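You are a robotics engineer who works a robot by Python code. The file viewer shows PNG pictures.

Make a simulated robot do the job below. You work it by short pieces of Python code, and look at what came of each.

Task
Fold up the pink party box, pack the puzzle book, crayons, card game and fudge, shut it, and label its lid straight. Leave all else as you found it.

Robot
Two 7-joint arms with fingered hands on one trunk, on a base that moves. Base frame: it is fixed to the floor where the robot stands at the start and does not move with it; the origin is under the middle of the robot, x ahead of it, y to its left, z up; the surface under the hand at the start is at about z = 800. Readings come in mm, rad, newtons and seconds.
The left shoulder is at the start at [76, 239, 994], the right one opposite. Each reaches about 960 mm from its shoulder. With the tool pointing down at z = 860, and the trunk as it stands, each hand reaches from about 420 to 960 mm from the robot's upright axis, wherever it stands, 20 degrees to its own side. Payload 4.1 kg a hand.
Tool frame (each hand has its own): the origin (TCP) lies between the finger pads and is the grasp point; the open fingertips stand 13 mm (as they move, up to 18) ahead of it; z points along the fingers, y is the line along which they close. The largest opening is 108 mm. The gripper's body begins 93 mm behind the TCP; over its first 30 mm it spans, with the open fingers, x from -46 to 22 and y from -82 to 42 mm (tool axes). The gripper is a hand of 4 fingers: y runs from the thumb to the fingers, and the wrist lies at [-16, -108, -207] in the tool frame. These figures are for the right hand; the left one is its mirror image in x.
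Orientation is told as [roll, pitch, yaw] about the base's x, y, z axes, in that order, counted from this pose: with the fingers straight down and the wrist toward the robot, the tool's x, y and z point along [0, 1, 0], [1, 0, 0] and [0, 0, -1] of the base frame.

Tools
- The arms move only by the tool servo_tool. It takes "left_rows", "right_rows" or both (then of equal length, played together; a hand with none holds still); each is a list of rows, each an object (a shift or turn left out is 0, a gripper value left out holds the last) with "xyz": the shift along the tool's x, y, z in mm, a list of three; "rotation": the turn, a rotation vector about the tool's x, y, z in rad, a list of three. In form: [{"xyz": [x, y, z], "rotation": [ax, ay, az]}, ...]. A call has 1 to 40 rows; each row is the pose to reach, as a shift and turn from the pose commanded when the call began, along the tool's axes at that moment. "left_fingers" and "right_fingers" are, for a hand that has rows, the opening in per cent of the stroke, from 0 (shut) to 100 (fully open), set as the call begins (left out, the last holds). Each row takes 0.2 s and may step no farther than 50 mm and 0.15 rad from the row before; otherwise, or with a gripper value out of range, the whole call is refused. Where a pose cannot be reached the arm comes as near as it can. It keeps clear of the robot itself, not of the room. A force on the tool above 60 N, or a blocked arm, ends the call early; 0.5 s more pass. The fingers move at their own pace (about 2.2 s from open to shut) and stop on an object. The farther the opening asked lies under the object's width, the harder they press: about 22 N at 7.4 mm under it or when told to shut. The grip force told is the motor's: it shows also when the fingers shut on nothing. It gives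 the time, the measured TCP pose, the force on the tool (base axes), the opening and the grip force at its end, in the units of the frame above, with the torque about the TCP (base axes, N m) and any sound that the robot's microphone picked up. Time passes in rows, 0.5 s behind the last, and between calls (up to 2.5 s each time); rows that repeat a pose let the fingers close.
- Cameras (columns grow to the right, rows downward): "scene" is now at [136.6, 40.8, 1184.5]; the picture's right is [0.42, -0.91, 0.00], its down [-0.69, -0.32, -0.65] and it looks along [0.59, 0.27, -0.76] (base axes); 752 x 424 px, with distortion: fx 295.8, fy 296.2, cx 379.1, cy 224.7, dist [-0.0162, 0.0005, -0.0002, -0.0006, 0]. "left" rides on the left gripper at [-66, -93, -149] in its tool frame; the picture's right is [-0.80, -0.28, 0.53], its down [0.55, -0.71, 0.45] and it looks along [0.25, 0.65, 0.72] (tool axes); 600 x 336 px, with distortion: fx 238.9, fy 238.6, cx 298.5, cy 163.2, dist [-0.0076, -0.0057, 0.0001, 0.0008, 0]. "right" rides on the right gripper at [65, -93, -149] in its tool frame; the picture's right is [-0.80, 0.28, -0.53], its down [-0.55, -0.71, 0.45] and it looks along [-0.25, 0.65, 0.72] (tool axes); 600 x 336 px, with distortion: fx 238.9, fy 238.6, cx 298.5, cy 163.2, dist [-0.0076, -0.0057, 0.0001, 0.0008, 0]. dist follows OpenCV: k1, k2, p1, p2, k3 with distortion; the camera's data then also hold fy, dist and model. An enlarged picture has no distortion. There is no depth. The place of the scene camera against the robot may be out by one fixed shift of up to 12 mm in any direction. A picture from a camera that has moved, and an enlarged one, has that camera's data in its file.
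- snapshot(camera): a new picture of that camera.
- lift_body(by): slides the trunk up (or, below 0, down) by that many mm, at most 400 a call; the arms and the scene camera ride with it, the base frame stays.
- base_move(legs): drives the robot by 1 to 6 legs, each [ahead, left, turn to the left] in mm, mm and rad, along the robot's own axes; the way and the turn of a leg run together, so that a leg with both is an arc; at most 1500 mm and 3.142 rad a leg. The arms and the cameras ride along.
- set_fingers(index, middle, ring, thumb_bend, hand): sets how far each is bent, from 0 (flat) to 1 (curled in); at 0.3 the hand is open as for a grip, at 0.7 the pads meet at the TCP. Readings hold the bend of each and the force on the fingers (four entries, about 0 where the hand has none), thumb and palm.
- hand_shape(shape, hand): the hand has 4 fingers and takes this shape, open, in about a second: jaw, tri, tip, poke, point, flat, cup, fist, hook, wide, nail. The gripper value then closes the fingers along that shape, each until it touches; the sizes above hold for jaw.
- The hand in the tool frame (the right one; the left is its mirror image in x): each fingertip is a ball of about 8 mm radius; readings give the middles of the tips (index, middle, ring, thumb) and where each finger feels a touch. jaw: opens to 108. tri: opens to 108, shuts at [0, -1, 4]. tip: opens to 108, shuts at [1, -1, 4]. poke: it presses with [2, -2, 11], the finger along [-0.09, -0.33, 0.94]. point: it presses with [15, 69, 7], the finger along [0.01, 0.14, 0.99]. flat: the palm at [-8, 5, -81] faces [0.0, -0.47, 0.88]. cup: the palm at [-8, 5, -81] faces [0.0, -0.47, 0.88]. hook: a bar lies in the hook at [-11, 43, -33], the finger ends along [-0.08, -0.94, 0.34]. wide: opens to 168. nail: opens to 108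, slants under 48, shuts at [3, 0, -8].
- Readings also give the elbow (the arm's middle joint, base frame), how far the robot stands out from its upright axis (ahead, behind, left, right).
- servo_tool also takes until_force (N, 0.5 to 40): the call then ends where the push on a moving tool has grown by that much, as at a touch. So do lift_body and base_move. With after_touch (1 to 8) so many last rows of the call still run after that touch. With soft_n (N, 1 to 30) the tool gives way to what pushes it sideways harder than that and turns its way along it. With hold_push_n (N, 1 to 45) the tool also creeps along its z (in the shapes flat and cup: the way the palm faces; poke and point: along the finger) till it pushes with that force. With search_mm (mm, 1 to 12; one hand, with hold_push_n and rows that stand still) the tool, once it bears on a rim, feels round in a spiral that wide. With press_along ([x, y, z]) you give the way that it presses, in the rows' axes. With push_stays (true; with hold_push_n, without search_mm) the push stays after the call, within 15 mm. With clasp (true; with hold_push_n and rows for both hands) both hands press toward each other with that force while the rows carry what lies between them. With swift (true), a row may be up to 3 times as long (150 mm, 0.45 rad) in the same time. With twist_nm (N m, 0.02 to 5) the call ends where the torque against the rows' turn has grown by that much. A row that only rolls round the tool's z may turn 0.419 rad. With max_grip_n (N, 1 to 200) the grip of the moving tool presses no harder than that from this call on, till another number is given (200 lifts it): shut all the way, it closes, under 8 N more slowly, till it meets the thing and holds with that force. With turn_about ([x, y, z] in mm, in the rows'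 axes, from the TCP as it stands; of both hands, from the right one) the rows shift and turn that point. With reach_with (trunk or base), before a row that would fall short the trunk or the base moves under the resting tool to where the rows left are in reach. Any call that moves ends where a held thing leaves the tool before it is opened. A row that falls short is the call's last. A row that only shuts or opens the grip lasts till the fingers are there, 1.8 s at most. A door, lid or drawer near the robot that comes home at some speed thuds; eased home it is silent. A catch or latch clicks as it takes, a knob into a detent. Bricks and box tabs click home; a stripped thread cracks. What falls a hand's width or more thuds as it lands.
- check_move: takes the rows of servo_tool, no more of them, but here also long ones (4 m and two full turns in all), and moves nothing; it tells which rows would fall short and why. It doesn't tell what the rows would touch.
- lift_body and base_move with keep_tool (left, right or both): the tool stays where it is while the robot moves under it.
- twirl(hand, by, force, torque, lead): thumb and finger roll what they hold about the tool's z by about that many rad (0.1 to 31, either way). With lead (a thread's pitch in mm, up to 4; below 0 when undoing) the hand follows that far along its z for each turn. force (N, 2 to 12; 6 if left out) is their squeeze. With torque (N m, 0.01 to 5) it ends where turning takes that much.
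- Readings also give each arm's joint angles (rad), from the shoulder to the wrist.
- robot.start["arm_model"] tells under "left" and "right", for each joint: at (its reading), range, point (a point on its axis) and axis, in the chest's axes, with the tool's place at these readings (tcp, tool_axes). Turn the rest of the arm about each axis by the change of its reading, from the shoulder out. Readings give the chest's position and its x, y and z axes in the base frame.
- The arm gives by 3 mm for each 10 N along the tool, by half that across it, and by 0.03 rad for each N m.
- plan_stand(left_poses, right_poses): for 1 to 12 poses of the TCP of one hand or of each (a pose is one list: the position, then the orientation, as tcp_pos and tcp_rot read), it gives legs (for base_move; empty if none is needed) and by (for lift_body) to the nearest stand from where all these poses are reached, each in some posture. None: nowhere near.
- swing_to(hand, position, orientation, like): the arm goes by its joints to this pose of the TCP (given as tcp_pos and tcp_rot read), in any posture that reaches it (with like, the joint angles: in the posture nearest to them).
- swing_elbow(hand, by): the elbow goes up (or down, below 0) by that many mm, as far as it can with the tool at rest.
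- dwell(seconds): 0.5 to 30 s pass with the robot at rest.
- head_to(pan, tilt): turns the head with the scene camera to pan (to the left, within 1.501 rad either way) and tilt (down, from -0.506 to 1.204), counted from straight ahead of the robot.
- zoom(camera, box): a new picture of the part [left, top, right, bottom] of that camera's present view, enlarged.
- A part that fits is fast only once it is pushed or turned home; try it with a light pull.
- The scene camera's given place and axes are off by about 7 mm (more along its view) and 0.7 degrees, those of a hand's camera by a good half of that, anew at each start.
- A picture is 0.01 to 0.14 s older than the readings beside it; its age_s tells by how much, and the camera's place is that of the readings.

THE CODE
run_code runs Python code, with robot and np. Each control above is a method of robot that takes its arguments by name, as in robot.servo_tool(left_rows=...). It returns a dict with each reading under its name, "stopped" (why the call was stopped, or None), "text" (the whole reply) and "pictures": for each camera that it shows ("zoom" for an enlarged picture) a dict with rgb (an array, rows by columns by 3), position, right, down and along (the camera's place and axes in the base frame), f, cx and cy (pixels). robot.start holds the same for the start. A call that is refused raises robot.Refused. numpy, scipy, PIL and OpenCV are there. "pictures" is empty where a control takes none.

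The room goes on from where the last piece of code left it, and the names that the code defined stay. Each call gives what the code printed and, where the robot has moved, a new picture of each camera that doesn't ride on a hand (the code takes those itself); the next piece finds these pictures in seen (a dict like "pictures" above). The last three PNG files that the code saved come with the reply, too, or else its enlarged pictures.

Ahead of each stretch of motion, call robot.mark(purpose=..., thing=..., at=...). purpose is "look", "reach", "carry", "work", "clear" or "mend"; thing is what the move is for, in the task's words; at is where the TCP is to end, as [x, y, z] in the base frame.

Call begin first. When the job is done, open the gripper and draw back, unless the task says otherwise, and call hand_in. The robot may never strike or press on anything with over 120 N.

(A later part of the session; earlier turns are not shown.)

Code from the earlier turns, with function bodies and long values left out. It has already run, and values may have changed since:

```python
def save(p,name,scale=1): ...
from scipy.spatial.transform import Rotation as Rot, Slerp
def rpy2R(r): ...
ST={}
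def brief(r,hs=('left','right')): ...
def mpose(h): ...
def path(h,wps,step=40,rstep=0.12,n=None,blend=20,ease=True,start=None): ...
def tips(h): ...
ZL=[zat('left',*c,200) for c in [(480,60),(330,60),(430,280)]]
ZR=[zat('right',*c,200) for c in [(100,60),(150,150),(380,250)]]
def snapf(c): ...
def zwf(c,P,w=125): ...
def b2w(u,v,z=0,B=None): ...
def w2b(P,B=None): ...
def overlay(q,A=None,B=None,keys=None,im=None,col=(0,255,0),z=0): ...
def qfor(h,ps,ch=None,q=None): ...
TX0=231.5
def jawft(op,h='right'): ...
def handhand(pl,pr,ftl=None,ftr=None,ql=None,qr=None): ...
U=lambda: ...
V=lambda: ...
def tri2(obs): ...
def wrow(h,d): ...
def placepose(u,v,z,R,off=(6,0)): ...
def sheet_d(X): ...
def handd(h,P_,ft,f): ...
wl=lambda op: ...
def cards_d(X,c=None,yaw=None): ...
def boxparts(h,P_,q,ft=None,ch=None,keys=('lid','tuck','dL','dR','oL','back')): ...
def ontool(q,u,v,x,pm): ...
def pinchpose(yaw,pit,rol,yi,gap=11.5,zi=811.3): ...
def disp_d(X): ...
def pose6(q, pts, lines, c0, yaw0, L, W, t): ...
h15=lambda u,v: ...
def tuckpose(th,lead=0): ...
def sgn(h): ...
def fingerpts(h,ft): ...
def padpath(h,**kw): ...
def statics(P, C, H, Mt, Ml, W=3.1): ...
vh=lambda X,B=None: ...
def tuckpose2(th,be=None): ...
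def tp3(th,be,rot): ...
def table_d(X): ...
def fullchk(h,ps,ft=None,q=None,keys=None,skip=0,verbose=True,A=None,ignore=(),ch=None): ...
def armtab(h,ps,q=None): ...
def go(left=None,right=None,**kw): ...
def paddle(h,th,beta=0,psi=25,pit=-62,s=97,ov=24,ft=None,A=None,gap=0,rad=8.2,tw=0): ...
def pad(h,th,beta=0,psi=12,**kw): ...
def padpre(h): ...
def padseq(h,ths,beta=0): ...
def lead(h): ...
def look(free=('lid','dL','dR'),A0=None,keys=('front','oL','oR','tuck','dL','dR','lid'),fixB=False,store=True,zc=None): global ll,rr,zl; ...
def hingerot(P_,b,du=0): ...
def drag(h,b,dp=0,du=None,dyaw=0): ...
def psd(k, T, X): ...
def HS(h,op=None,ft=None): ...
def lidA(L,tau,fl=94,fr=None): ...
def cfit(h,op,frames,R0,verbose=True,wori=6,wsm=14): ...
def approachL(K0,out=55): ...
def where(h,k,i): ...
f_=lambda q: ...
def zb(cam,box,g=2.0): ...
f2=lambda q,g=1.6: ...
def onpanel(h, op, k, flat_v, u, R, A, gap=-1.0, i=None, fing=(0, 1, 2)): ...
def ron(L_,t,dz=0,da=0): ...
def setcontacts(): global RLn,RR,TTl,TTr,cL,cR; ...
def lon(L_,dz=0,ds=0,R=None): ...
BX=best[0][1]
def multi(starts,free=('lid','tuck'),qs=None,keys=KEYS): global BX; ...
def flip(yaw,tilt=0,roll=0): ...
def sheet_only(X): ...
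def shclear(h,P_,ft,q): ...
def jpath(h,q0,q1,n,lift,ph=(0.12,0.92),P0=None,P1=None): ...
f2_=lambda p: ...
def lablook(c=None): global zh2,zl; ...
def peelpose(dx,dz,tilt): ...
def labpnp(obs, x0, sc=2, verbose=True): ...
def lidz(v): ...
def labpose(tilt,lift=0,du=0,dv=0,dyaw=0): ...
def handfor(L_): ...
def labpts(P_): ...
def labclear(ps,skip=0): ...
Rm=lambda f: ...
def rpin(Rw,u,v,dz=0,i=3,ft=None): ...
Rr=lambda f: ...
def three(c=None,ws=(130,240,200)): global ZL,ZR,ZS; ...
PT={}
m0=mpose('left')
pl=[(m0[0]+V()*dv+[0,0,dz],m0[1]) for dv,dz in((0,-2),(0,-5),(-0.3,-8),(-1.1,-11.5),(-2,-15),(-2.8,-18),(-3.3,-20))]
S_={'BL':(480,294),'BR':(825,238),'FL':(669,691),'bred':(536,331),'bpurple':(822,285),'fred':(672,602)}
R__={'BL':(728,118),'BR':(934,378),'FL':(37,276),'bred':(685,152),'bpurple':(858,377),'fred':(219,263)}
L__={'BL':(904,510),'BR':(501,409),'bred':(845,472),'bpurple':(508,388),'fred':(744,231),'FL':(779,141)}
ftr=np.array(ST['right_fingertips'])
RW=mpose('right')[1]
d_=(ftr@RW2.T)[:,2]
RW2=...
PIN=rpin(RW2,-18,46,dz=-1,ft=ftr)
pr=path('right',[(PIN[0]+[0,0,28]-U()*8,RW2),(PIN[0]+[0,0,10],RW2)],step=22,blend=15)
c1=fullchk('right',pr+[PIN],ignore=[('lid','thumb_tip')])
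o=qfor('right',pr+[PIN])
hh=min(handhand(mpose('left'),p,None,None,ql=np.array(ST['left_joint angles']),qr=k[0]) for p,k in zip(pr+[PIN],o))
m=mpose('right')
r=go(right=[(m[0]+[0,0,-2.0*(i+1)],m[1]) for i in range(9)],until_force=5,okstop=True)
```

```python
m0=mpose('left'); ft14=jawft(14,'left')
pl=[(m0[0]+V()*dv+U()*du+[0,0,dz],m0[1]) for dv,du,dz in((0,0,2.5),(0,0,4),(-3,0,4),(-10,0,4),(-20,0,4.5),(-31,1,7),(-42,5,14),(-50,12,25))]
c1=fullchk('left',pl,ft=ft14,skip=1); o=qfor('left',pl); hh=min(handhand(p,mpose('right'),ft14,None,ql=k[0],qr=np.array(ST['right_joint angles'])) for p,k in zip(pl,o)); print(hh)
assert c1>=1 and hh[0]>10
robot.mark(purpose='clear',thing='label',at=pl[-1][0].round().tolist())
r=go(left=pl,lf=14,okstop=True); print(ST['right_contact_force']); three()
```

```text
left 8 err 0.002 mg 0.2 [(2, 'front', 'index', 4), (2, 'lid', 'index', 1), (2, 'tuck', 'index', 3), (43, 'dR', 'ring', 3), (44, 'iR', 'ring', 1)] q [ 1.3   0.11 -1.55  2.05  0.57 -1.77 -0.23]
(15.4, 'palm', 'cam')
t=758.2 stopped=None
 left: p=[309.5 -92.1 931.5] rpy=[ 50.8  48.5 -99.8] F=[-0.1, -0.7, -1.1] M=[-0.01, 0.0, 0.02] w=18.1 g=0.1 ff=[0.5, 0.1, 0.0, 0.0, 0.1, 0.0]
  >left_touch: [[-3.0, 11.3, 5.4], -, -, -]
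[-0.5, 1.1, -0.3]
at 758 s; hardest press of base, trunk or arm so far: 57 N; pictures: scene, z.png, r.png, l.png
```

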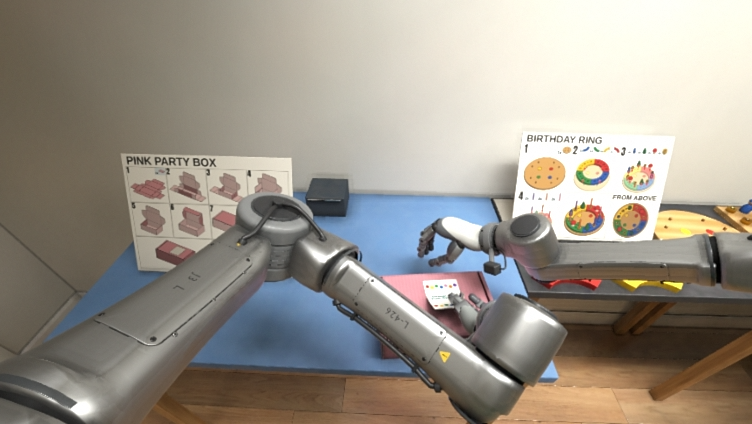

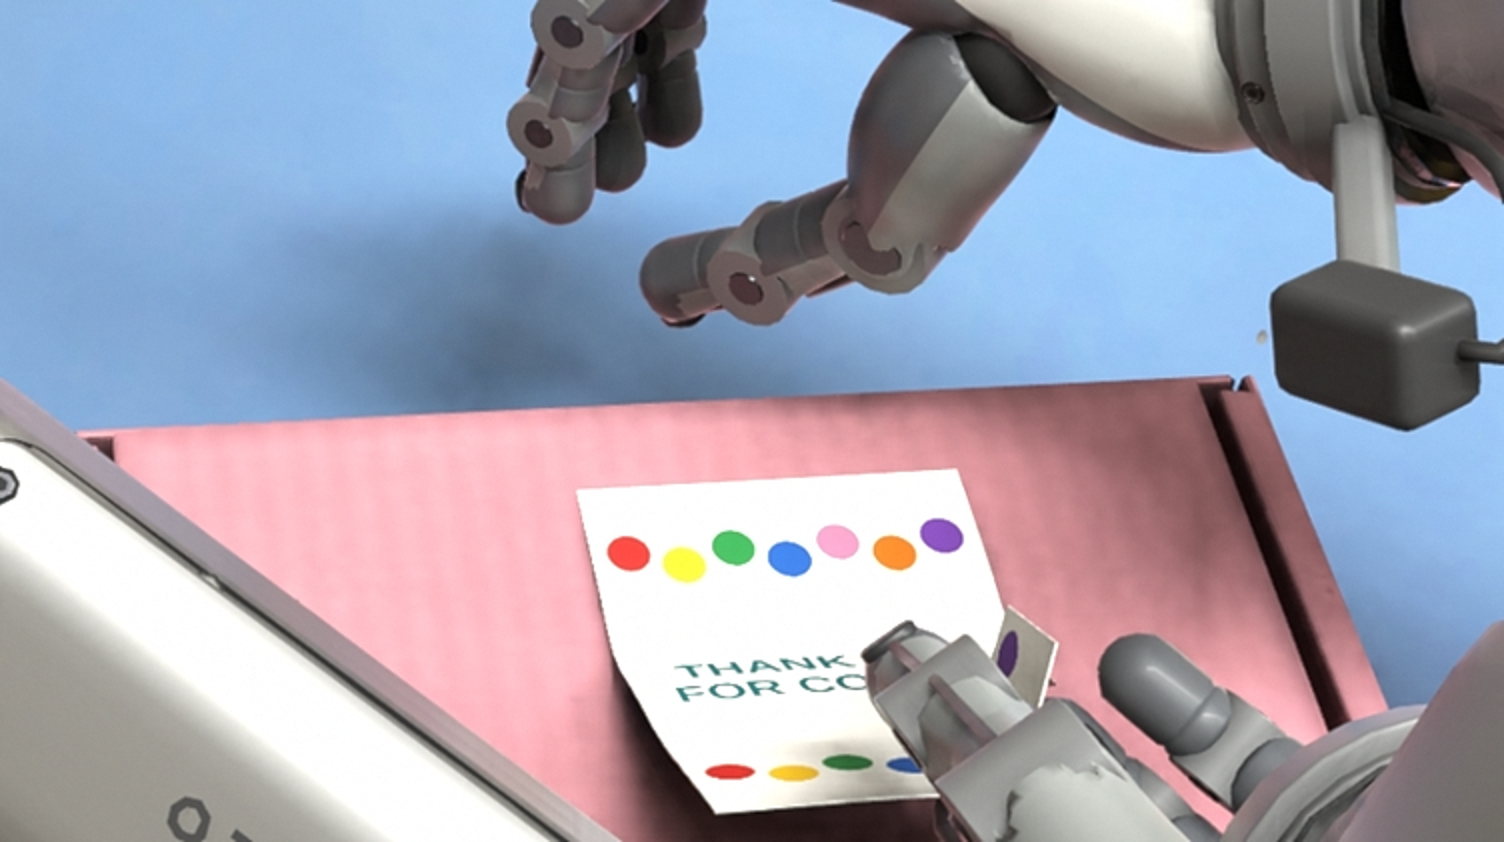

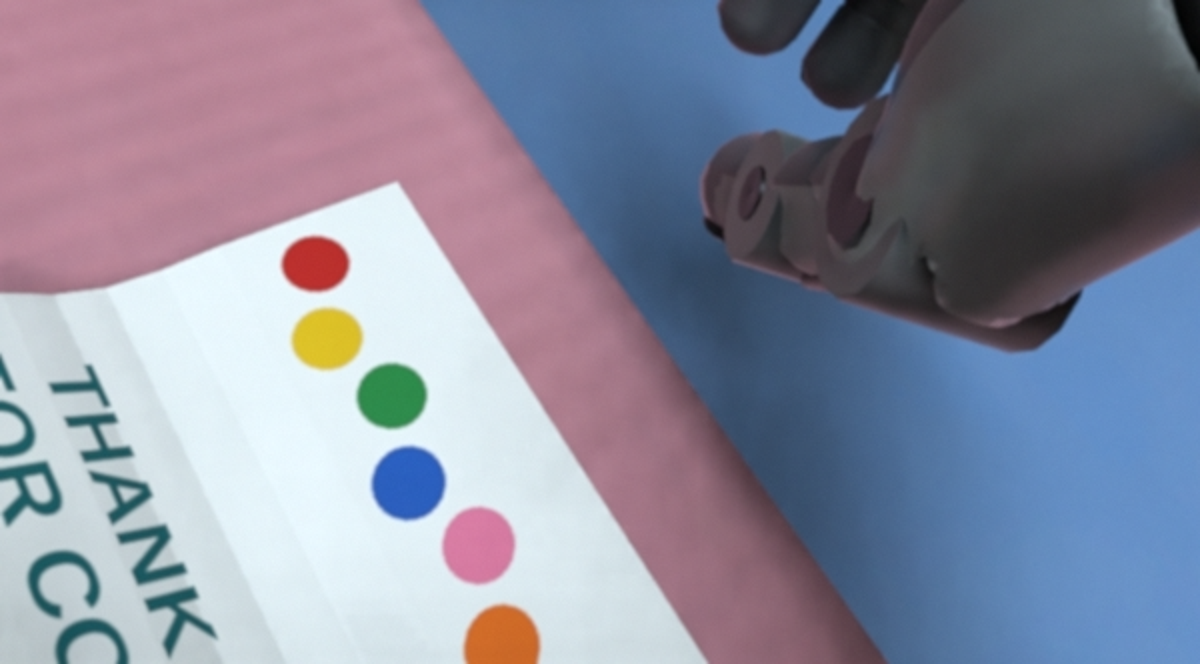

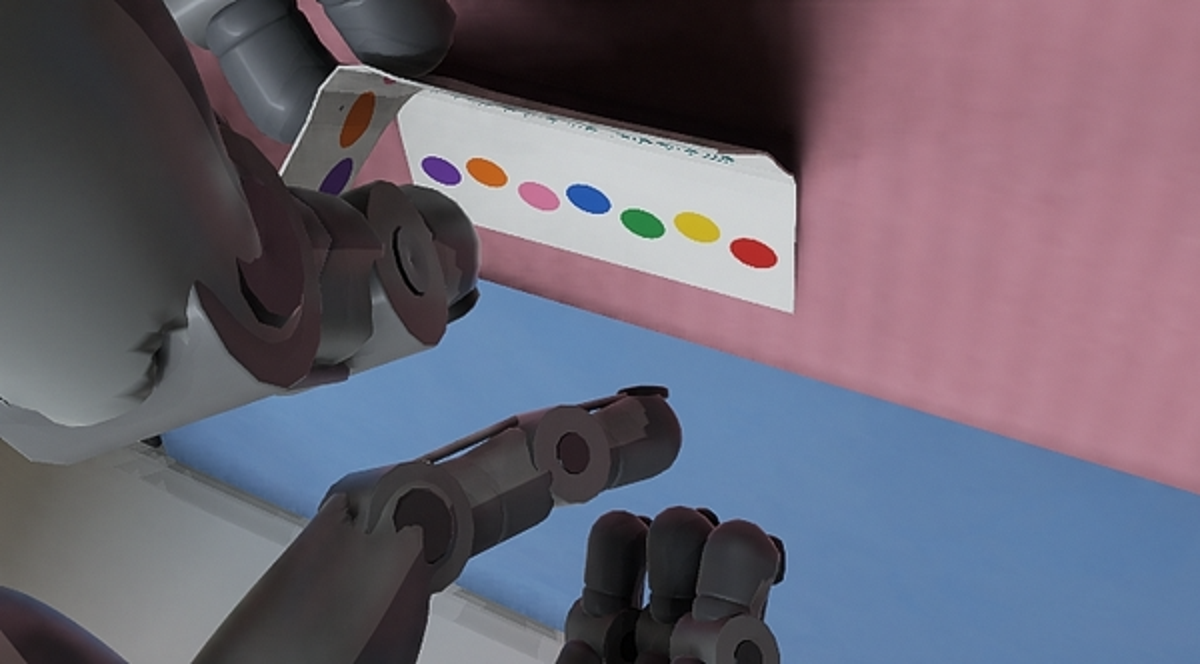

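```python
Bold=np.array(BX); ll=snapf('left'); rr=snapf('right'); zl=zwf('scene',b2w(-20,-50,80),220)
BX=Bold+[-58,0,np.radians(-6)]
multi([(0,0,0,{}),(4,-4,0,{}),(-4,4,1,{}),(0,-8,-1,{}),(3,5,-1,{})],free=(),keys=['front','oL','oR','lid'])
for q,nm_,s in((ll,'l.png',2),(rr,'r.png',2),(zl,'z.png',1.5)): save(overlay(q,keys=['lid','oL','oR','front']),nm_,s)
print(BX,[b2w(u,-78,0).round().tolist() for u in(-122,122)],TX0); print([np.round(w2b(t),1).tolist() for t in tips('left')],ST['left_fingertips'])
```

```text
B [341.57 -52.09] 5.34 {} gain 1.14
B [344.73 -60.11] 6.57 {} gain 1.116
B [341.99 -62.41] 4.87 {} gain 1.684
B [341.9  -62.27] 4.89 {} gain 1.151
B [341.88 -52.25] 6.43 {} gain 1.185
[133281, 133244, 117386, 101525, 96459]
[341.9  -62.27   0.09] [[275.0, -190.0, 804.0], [254.0, 53.0, 804.0]] 231.5
[[-29.8, -37.2, 110.3], [-42.2, -30.7, 118.8], [-56.7, -25.0, 130.1], [-15.8, -30.1, 138.9]] [[-8.2, 15.5, 4.6], [8.2, 15.9, 3.5], [27.1, 15.8, -0.1], [-0.3, -16.1, 2.5]]
at 758 s; hardest press of base, trunk or arm so far: 57 N; pictures: l.png, r.png, z.png
```

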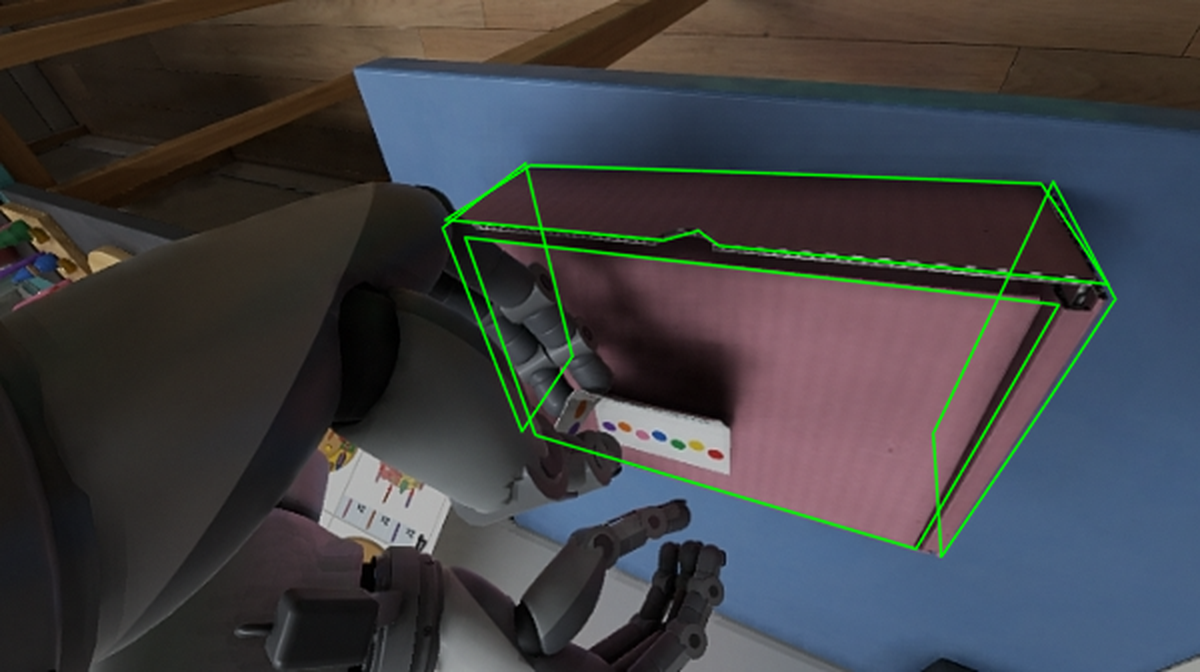

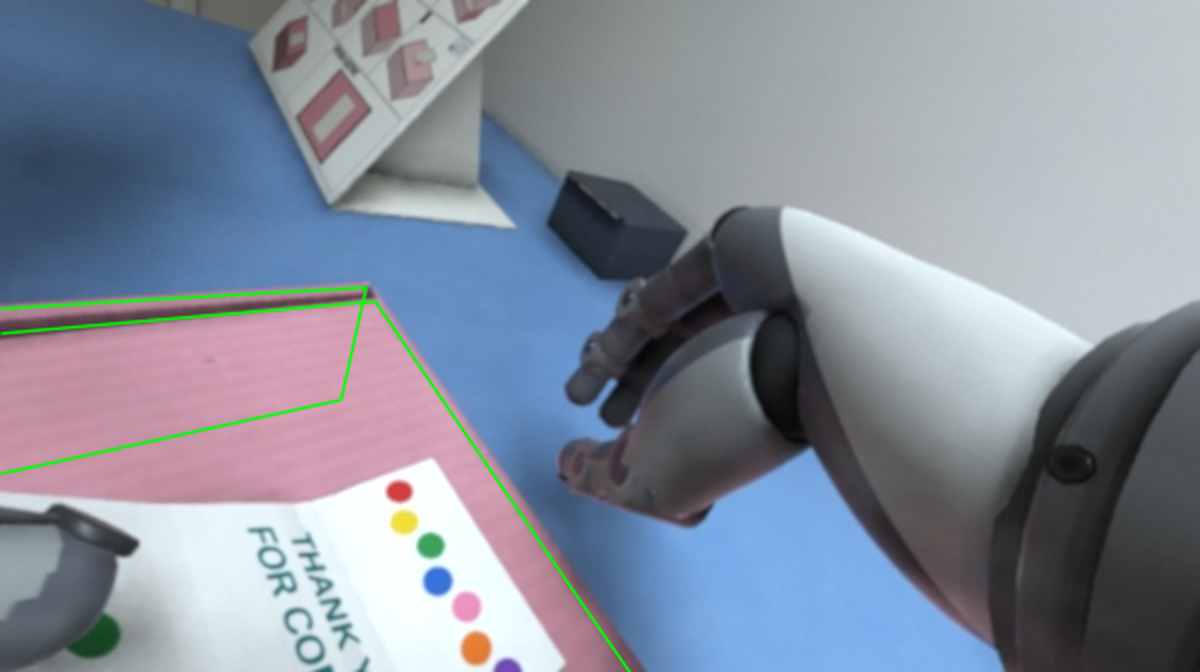

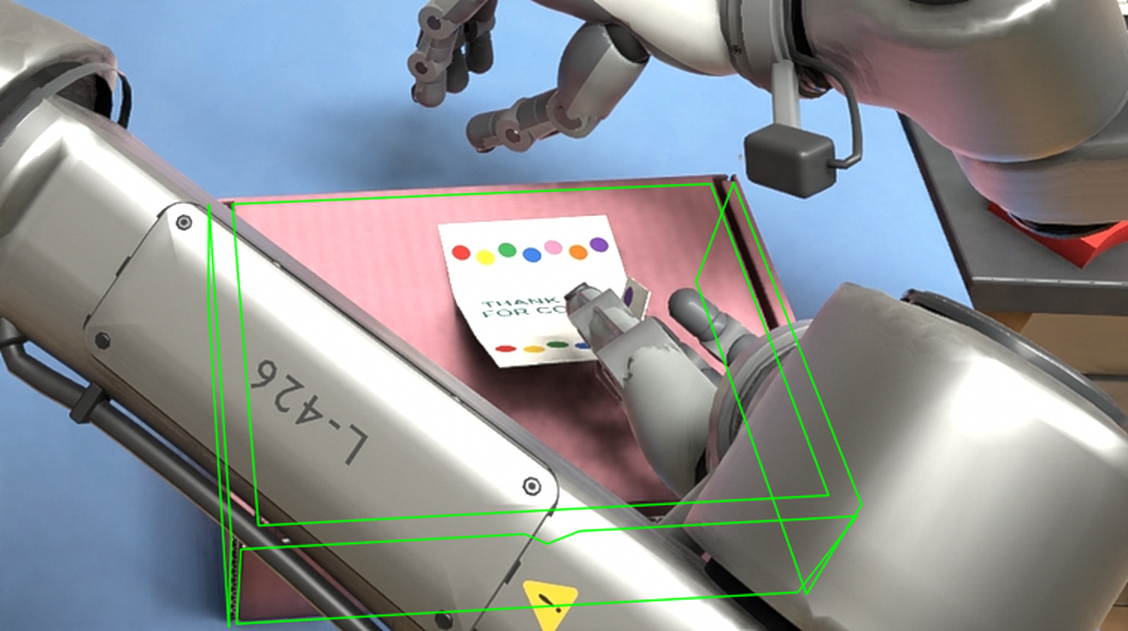

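```python
three(b2w(-20,10,90))
S_={'BL':None}
yb=np.degrees(BX[2])
m0=mpose('left'); LOW=(m0[0]-V()*7+[0,0,-20.5],m0[1])
ftr=jawft(12); r0=mpose('right')
for rpy_ in[(12,-13,44),(14,-14,42),(16,-12,40)]:
  for v in(34,40):
    RW=rpy2R(np.radians(rpy_)); PIN=rpin(RW,-22,v,dz=2,ft=ftr)
    n=8; pr=path('right',[(r0[0]+[0,0,16]-V()*10,r0[1]),(PIN[0]+[0,0,18]+V()*8,RW),(PIN[0]+[0,0,7],RW)],n=n,blend=12)
    pl=path('left',[(m0[0]-V()*3.5+[0,0,-8],m0[1]),LOW],n=5)+[LOW]*3
    ol=qfor('left',pl+[LOW]); or_=qfor('right',pr+[PIN])
    print(rpy_,v,min(handhand(a,b,None,None,ql=k1[0],qr=k2[0]) for a,b,k1,k2 in zip(pl+[LOW],pr+[PIN],ol,or_)),((ftr@RW.T)[:,2]-(ftr@RW.T)[3,2]).round(1))
    fullchk('right',pr+[PIN],ignore=[('lid','thumb_tip')])
fullchk('left',pl)
```

```text
(12, -13, 44) 34 (25.8, 'palm', 'cam') [7.4 3.6 3.7 0. ]
   right 9 err 0.001 mg 0.47 [(3, 'lid', 'middle_tip', 8), (5, 'back', 'ring_tip', 8), (74, 'dR', 'thumb', 8), (76, 'iR', 'thumb', 8), (81, 'oR', 'thumb', 8)] q [ 1.34  1.2  -1.95  2.   -0.43 -0.15  2.12]
(12, -13, 44) 40 (30.9, 'palm', 'cam') [7.4 3.6 3.7 0. ]
   right 9 err 0.001 mg 0.49 [(3, 'lid', 'middle_tip', 8), (5, 'back', 'ring_tip', 8), (74, 'dR', 'thumb', 8), (76, 'iR', 'thumb', 8), (81, 'oR', 'thumb', 8)] q [ 1.34  1.19 -1.95  1.98 -0.43 -0.14  2.12]
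(14, -14, 42) 34 (25.6, 'palm', 'cam') [8.2 3.8 3.3 0. ]
   right 9 err 0.001 mg 0.47 [(4, 'lid', 'middle_tip', 8), (5, 'back', 'ring_tip', 8), (72, 'dR', 'thumb', 8), (74, 'iR', 'thumb', 8), (79, 'oR', 'thumb', 8)] q [ 1.28  1.21 -1.89  2.   -0.44 -0.15  2.13]
(14, -14, 42) 40 (30.7, 'palm', 'cam') [8.2 3.8 3.3 0. ]
   right 9 err 0.001 mg 0.49 [(4, 'back', 'ring_tip', 8), (4, 'lid', 'middle_tip', 8), (72, 'dR', 'thumb', 8), (74, 'iR', 'thumb', 8), (79, 'oR', 'thumb', 8)] q [ 1.28  1.2  -1.89  1.98 -0.43 -0.14  2.13]
(16, -12, 40) 34 (32.2, 'wrist', 'cam') [7.5 2.4 1.3 0. ]
   right 9 err 0.001 mg 0.47 [(2, 'lid', 'middle_tip', 8), (3, 'back', 'ring_tip', 8), (72, 'dR', 'thumb', 8), (74, 'iR', 'thumb', 8), (79, 'oR', 'thumb', 8)] q [ 1.32  1.2  -1.93  2.   -0.4  -0.14  2.16]
(16, -12, 40) 40 (37.6, 'palm', 'cam') [7.5 2.4 1.3 0. ]
   right 9 err 0.001 mg 0.49 [(2, 'lid', 'middle_tip', 8), (3, 'back', 'ring_tip', 8), (72, 'dR', 'thumb', 8), (74, 'iR', 'thumb', 8), (79, 'oR', 'thumb', 8)] q [ 1.32  1.2  -1.93  1.98 -0.39 -0.13  2.16]
   left 8 err 0.0 mg 0.24 [(3, 'lid', 'index', 4), (7, 'tuck', 'index', 4), (9, 'front', 'index', 7), (41, 'dR', 'ring', 7), (42, 'iR', 'ring', 4)] q [ 1.33  0.1  -1.63  2.05  0.57 -1.72 -0.15]
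at 758 s; hardest press of base, trunk or arm so far: 57 N; pictures: z.png, r.png, l.png
```

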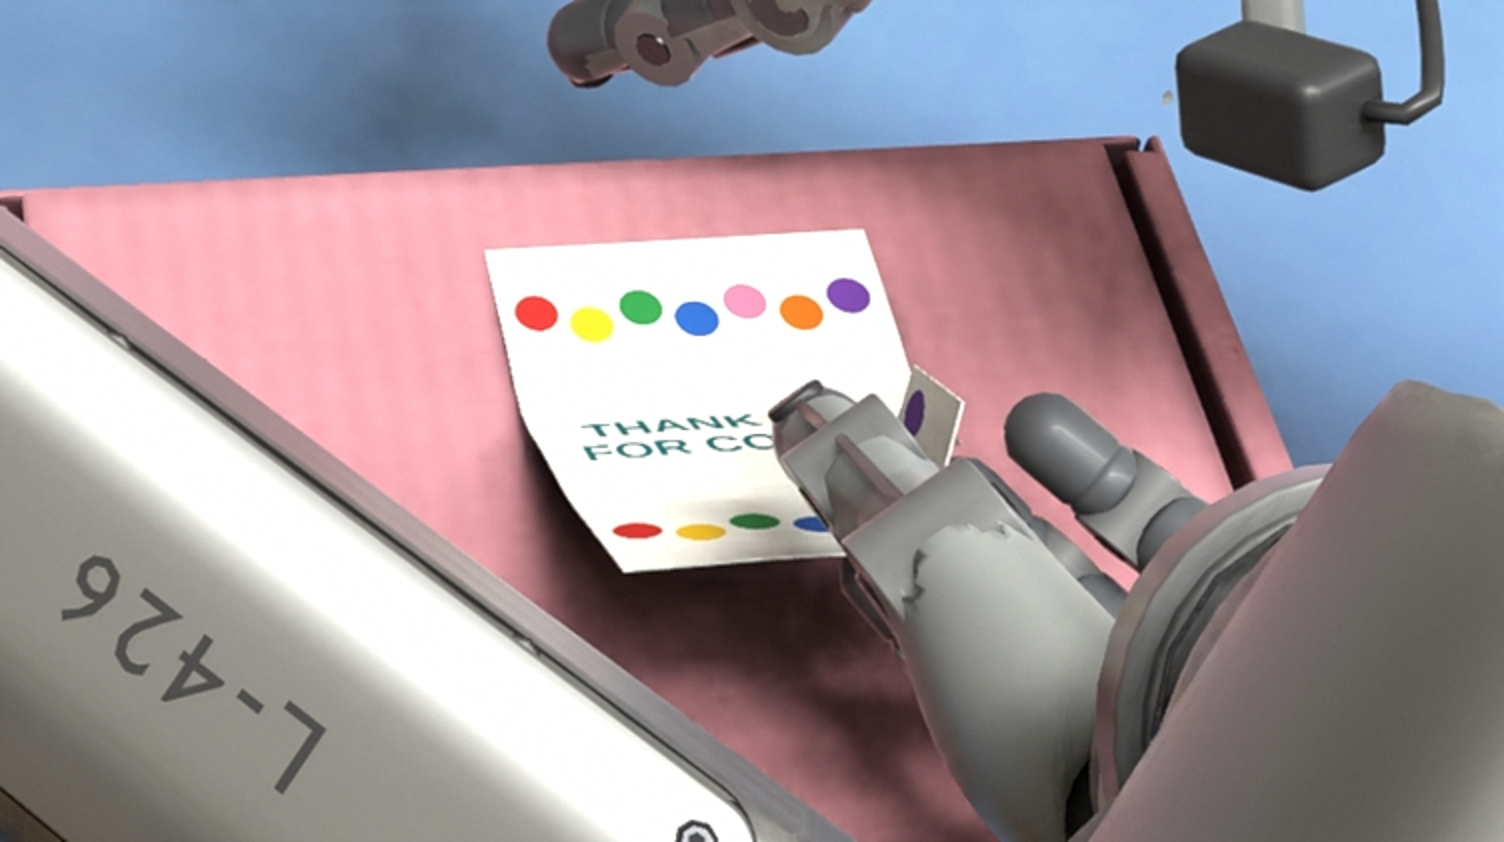

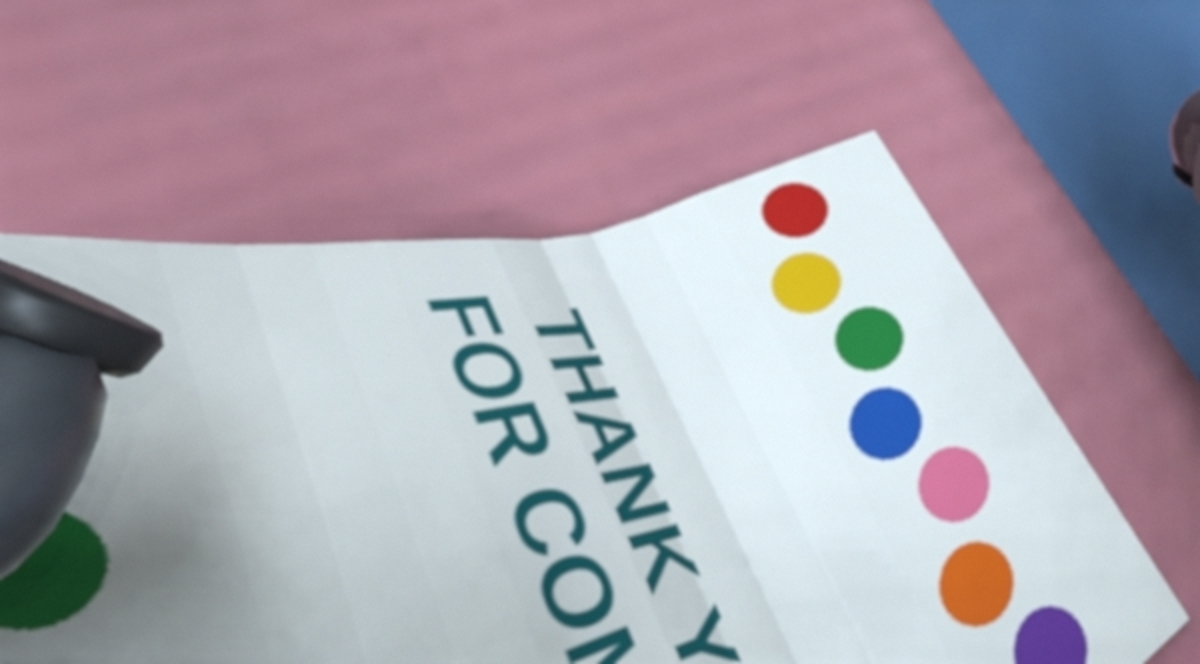

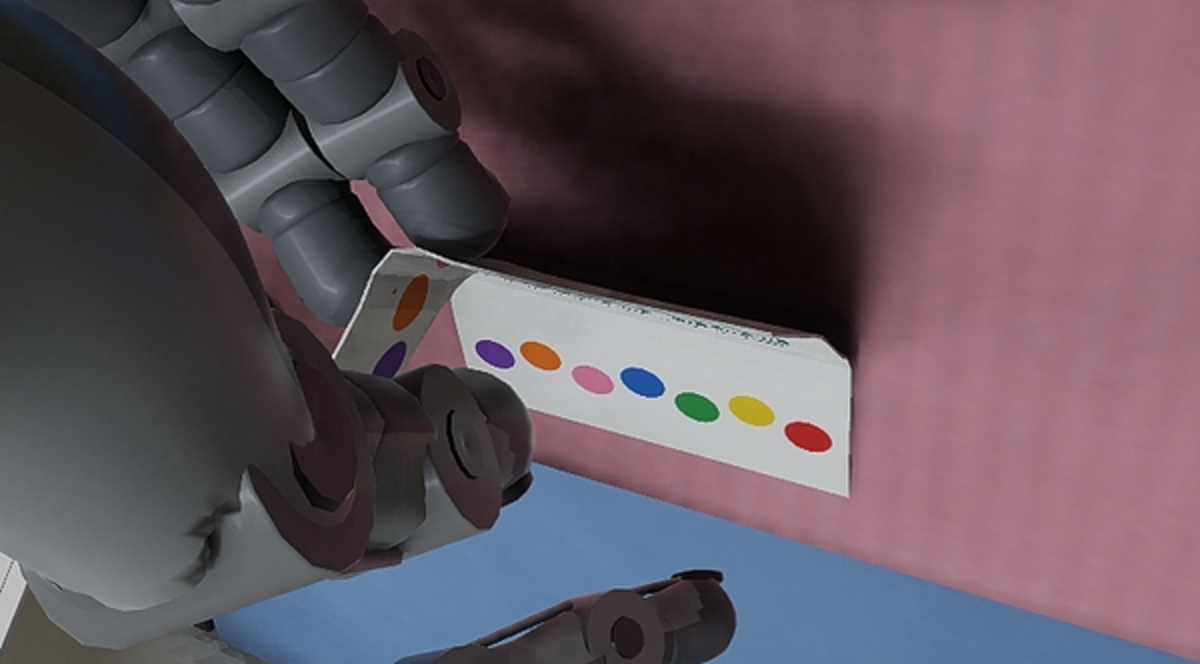

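```python
import inspect
three(b2w(-20,-10,90),(200,240,200))
print(tips('left').round(1), [w2b(t).round(1) for t in tips('left')])
print([w2b(t).round(1) for t in tips('right')])
```

```text
[[ 307.3  -95.1  913.8]
 [ 315.  -106.9  922.3]
 [ 321.8 -120.9  933.6]
 [ 313.3  -80.5  942.4]] [array([-29.8, -37.2, 110.3]), array([-42.2, -30.7, 118.8]), array([-56.7, -25. , 130.1]), array([-15.8, -30.1, 138.9])]
[array([ 16. , 120.7,  96.8]), array([  2.5, 133.5,  91.7]), array([-11.2, 144.3,  92.9]), array([ -7.7, 105.1,  86.5])]
at 758 s; hardest press of base, trunk or arm so far: 57 N; pictures: z.png, r.png, l.png
```

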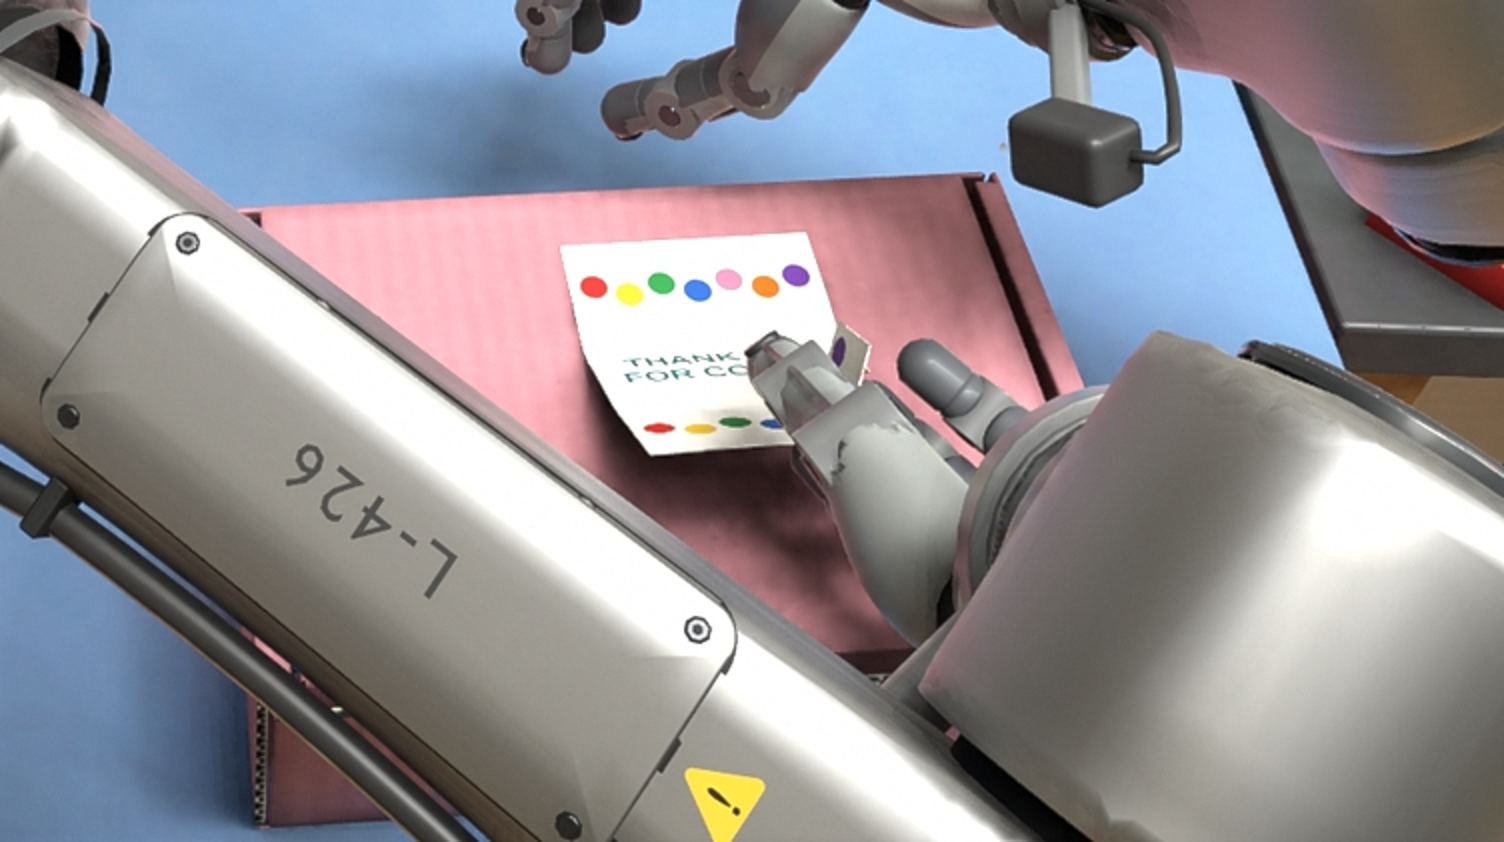

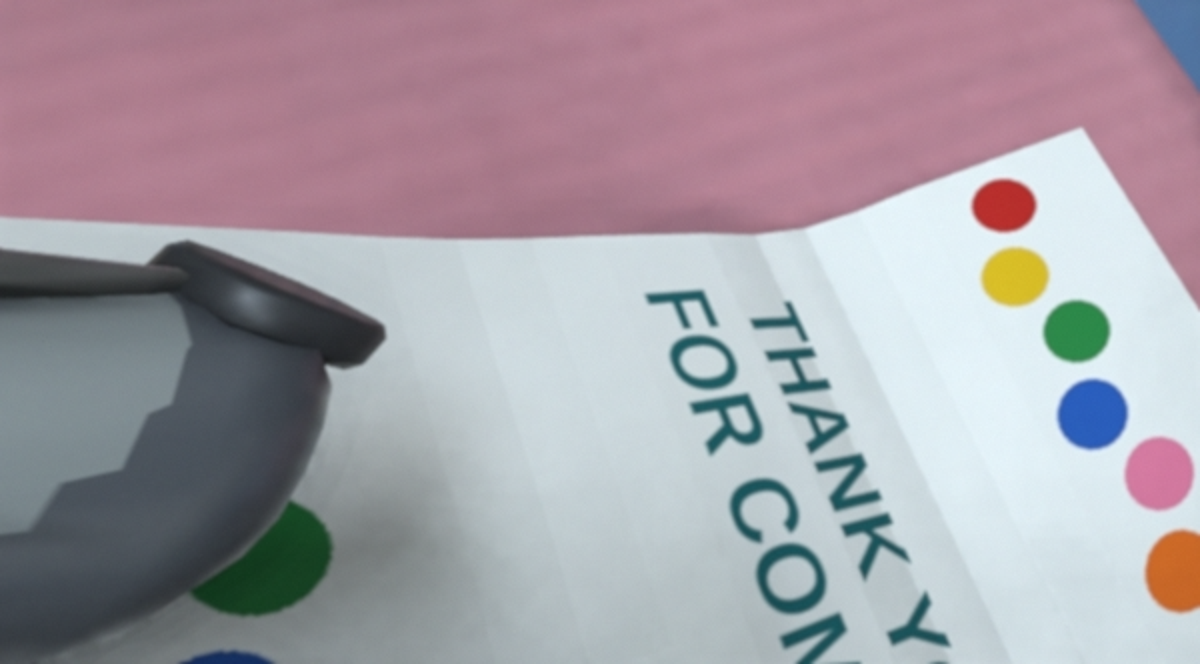

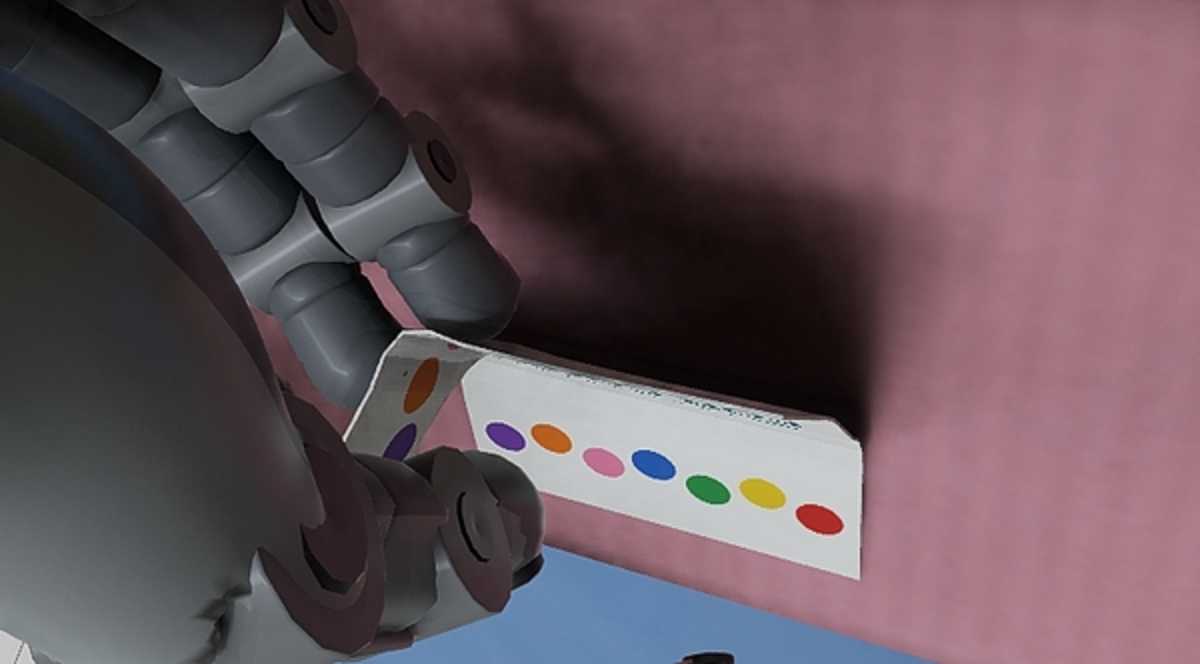

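```python
RW=rpy2R(np.radians([12,-13,44]))
pL,RL=mpose('left'); pR,RR=mpose('right')
LOWp=(pL-7*V()+[0,0,-20.5],RL)
ft12=jawft(12)
tgt=rpin(RW,-22,34,dz=5,ft=ft12)
mid=(pR+[0,0,16]-10*V(),RR)
pr=path('right',[mid,(tgt[0]+[0,0,8],RW),tgt],step=18,blend=12)
pl=path('left',[LOWp],n=len(pr))
print(len(pr))
fullchk('right',pr,ft=ft12); fullchk('left',pl,ft=jawft(14,'left'))
qr=qfor('right',pr); ql=qfor('left',pl)
print([handhand(a,b,jawft(14,'left'),ft12,c[0],d[0]) for a,b,c,d in zip(pl,pr,ql,qr)])
print([w2b(p+R@ft12[3]).round(0) for p,R in pr])
print([w2b(tgt[0]+tgt[1]@t).round(0) for t in ft12])
```

```text
6
   right 6 err 0.001 mg 0.48 [(5, 'lid', 'thumb_tip', 5), (8, 'back', 'ring_tip', 5), (76, 'dR', 'thumb', 5), (79, 'iR', 'thumb', 5), (84, 'oR', 'thumb', 5)] q [ 1.35  1.2  -1.96  2.01 -0.43 -0.15  2.12]
   left 6 err 0.0 mg 0.24 [(3, 'lid', 'index', 5), (6, 'tuck', 'index', 5), (7, 'front', 'index', 5), (41, 'dR', 'ring', 5), (43, 'iR', 'ring', 5)] q [ 1.33  0.1  -1.63  2.05  0.57 -1.72 -0.15]
[(50.8, 'thumb', 'cam'), (51.0, 'palm', 'cam'), (44.0, 'palm', 'cam'), (37.4, 'palm', 'cam'), (30.5, 'wrist', 'cam'), (26.7, 'wrist', 'cam')]
[array([-8., 97., 96.]), array([-10.,  85., 101.]), array([-13.,  70., 100.]), array([-17.,  53.,  99.]), array([-21.,  40.,  97.]), array([-22.,  34.,  90.])]
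[array([ 3., 51., 97.]), array([-11.,  63.,  93.]), array([-25.,  75.,  93.]), array([-22.,  34.,  90.])]
at 758 s; hardest press of base, trunk or arm so far: 57 N; pictures: none, as the robot has not moved
```

```python
robot.mark(purpose='mend',thing='label',at=list(map(float,tgt[0])))
r=go(left=pl,right=pr); brief(r)
print([w2b(t).round(1) for t in tips('left')]); print([w2b(t).round(1) for t in tips('right')])
three(b2w(-20,-10,90),(200,240,200))
```

```text
t=760.1 stopped=None
 left: p=[303.  -92.  911.4] rpy=[ 50.6  48.5 -99.8] F=[0.3, -0.2, -0.3] M=[-0.02, -0.02, 0.01] w=18.0 g=0.1 ff=[0.6, 0.2, 0.1, 0.1, 0.0, 0.0]
 right: p=[386.6 -72.8 899. ] rpy=[ 11.9 -12.8  44.2] F=[0.0, 0.0, 0.3] M=[0.01, -0.02, 0.0] w=13.4 g=0.0 ff=[0.1, 0.0, 0.0, 0.1, 0.0, 0.1]
  >left_touch: [[-4.6, 10.6, 4.2], -, -, -]
t=760.1 stopped=None
 left: p=[303.  -92.  911.4] rpy=[ 50.6  48.5 -99.8] F=[0.3, -0.2, -0.3] M=[-0.02, -0.02, 0.01] w=18.0 g=0.1 ff=[0.6, 0.2, 0.1, 0.1, 0.0, 0.0]
 right: p=[386.6 -72.8 899. ] rpy=[ 11.9 -12.8  44.2] F=[0.0, 0.0, 0.3] M=[0.01, -0.02, 0.0] w=13.4 g=0.0 ff=[0.1, 0.0, 0.0, 0.1, 0.0, 0.1]
  >left_touch: [[-4.6, 10.6, 4.2], -, -, -]
[array([-29.4, -45.1,  89.4]), array([-41.5, -37.1,  98.7]), array([-56. , -31.4, 110. ]), array([-15.1, -36.6, 118.7])]
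[array([ 1.9, 48.2, 96.4]), array([-11.6,  61. ,  91.2]), array([-24.9,  72.4,  92.6]), array([-23. ,  32.6,  89.6])]
at 760 s; hardest press of base, trunk or arm so far: 57 N; pictures: scene, z.png, r.png, l.png
```

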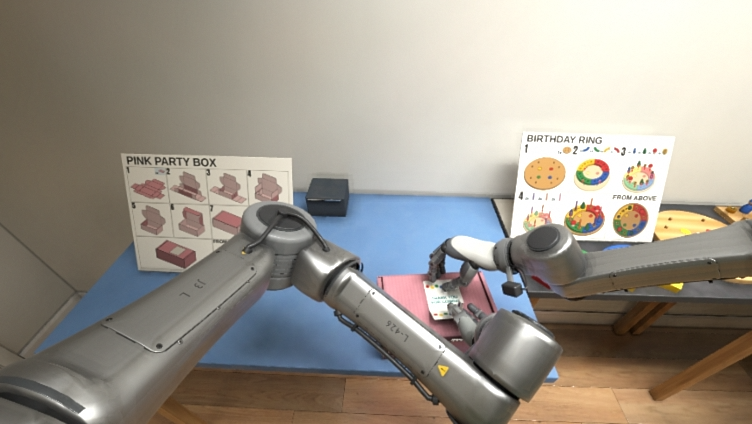

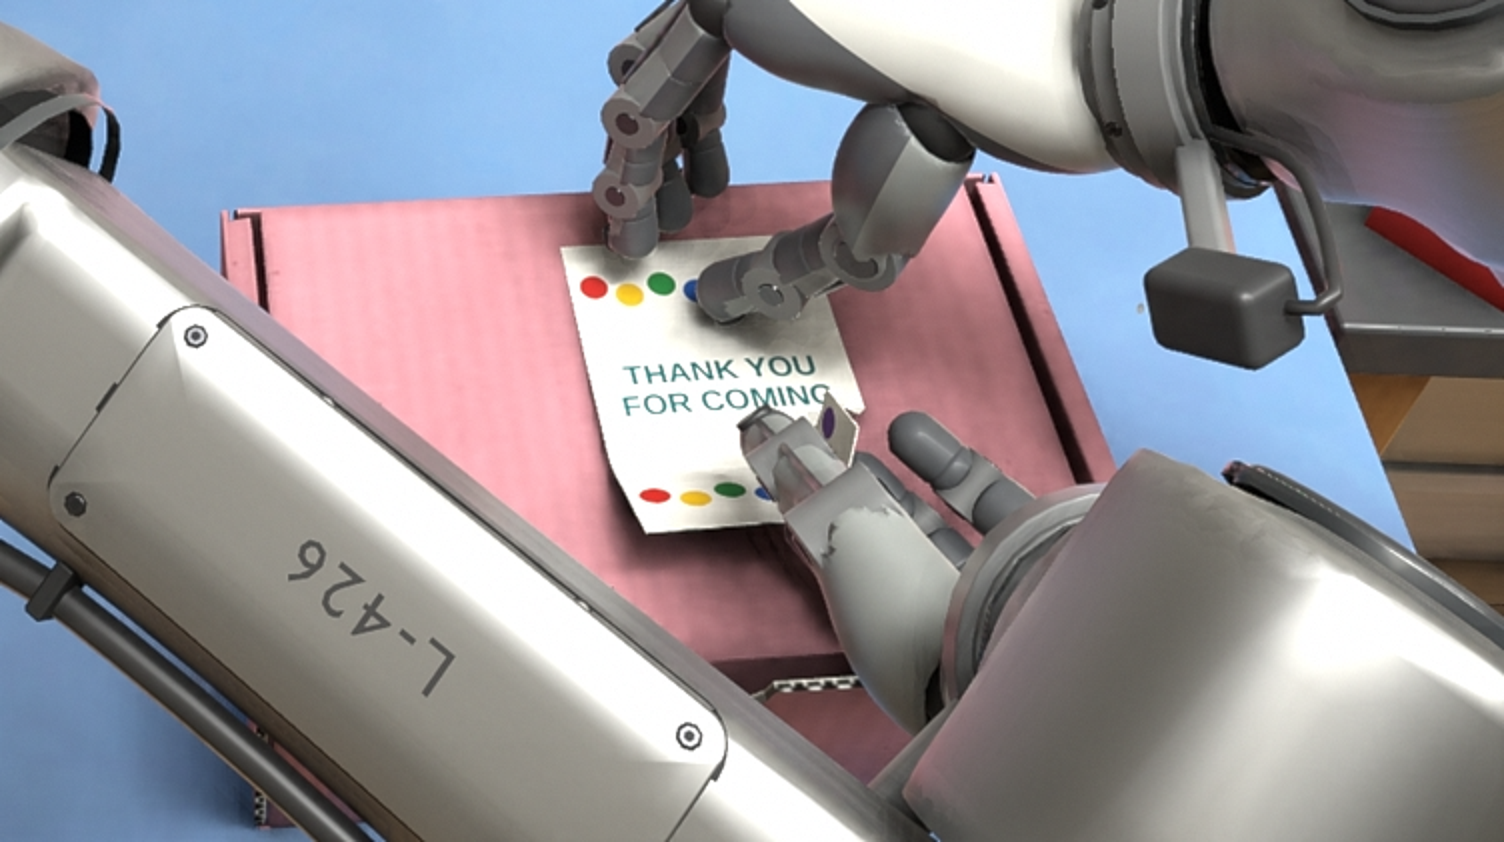

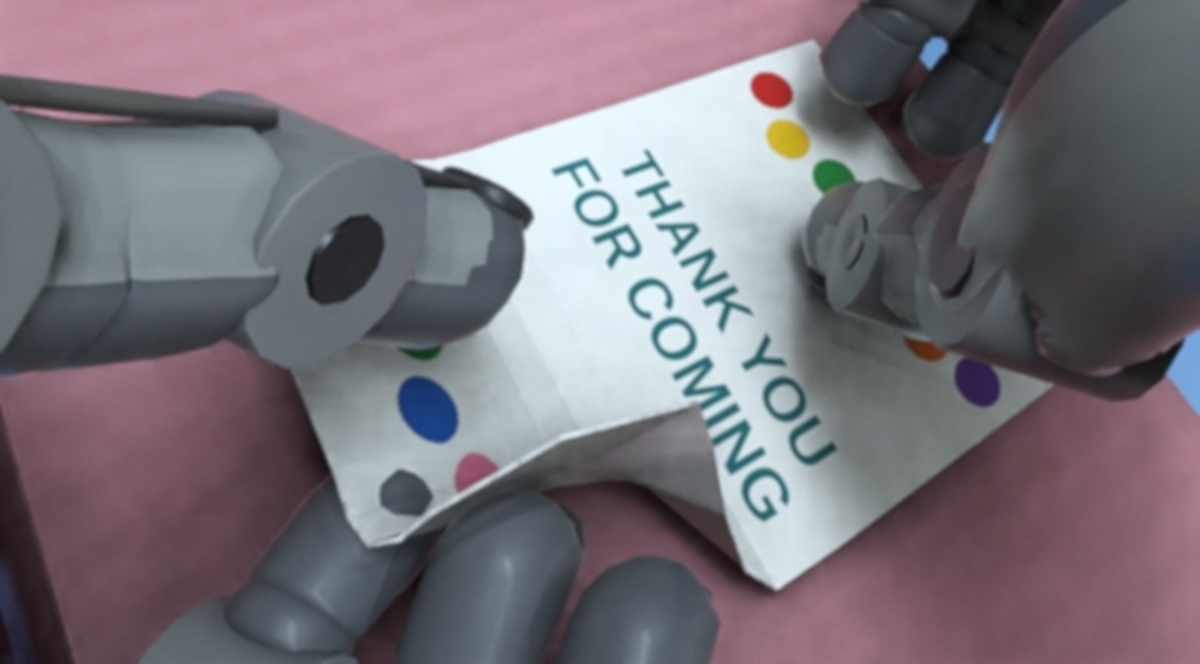

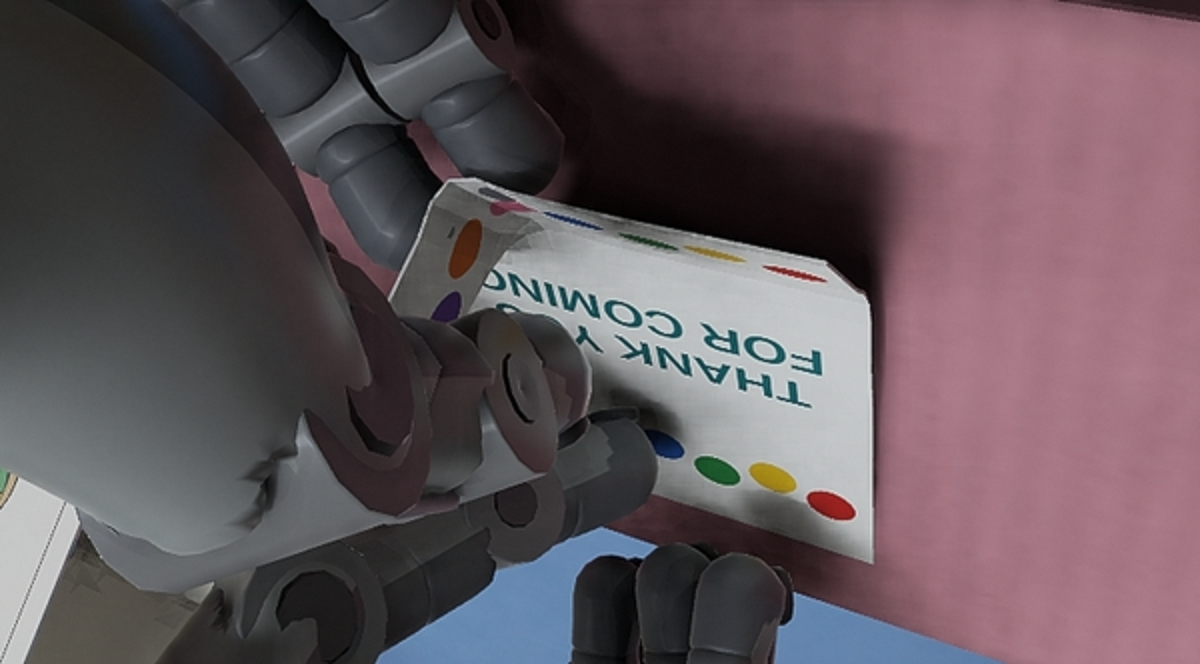

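```python
pR,RR=mpose('right')
robot.mark(purpose='mend',thing='label',at=list(map(float,pR+[0,0,-8])))
ps=[(pR+[0,0,-2.0*(i+1)],RR) for i in range(6)]
r=go(right=ps,until_force=12); 
print([w2b(t).round(1) for t in tips('right')])
```

```text
t=762.0 stopped=stopped in row 6 (right hand): the force on the tool changed by as much as was asked; the commanded pose now lies on the row's line, as far along as the tool got
 right: p=[387.3 -73.5 895.8] rpy=[ 11.8 -12.6  44.1] F=[0.9, -1.5, 5.0] M=[-0.1, -0.03, 0.02] w=11.7 g=0.0 ff=[0.0, 0.1, 0.1, 0.1, 4.6, 0.1]
  >left_touch: [[-4.2, 12.1, 6.8], -, -, -]
  >right_touch: [-, -, -, [-5.3, -16.4, 12.1]]
[array([ 1.2, 48.9, 93.2]), array([-12.4,  61.6,  88. ]), array([-25.7,  73. ,  89.4]), array([-23.8,  33.2,  86.5])]
at 762 s; hardest press of base, trunk or arm so far: 57 N; pictures: scene
```

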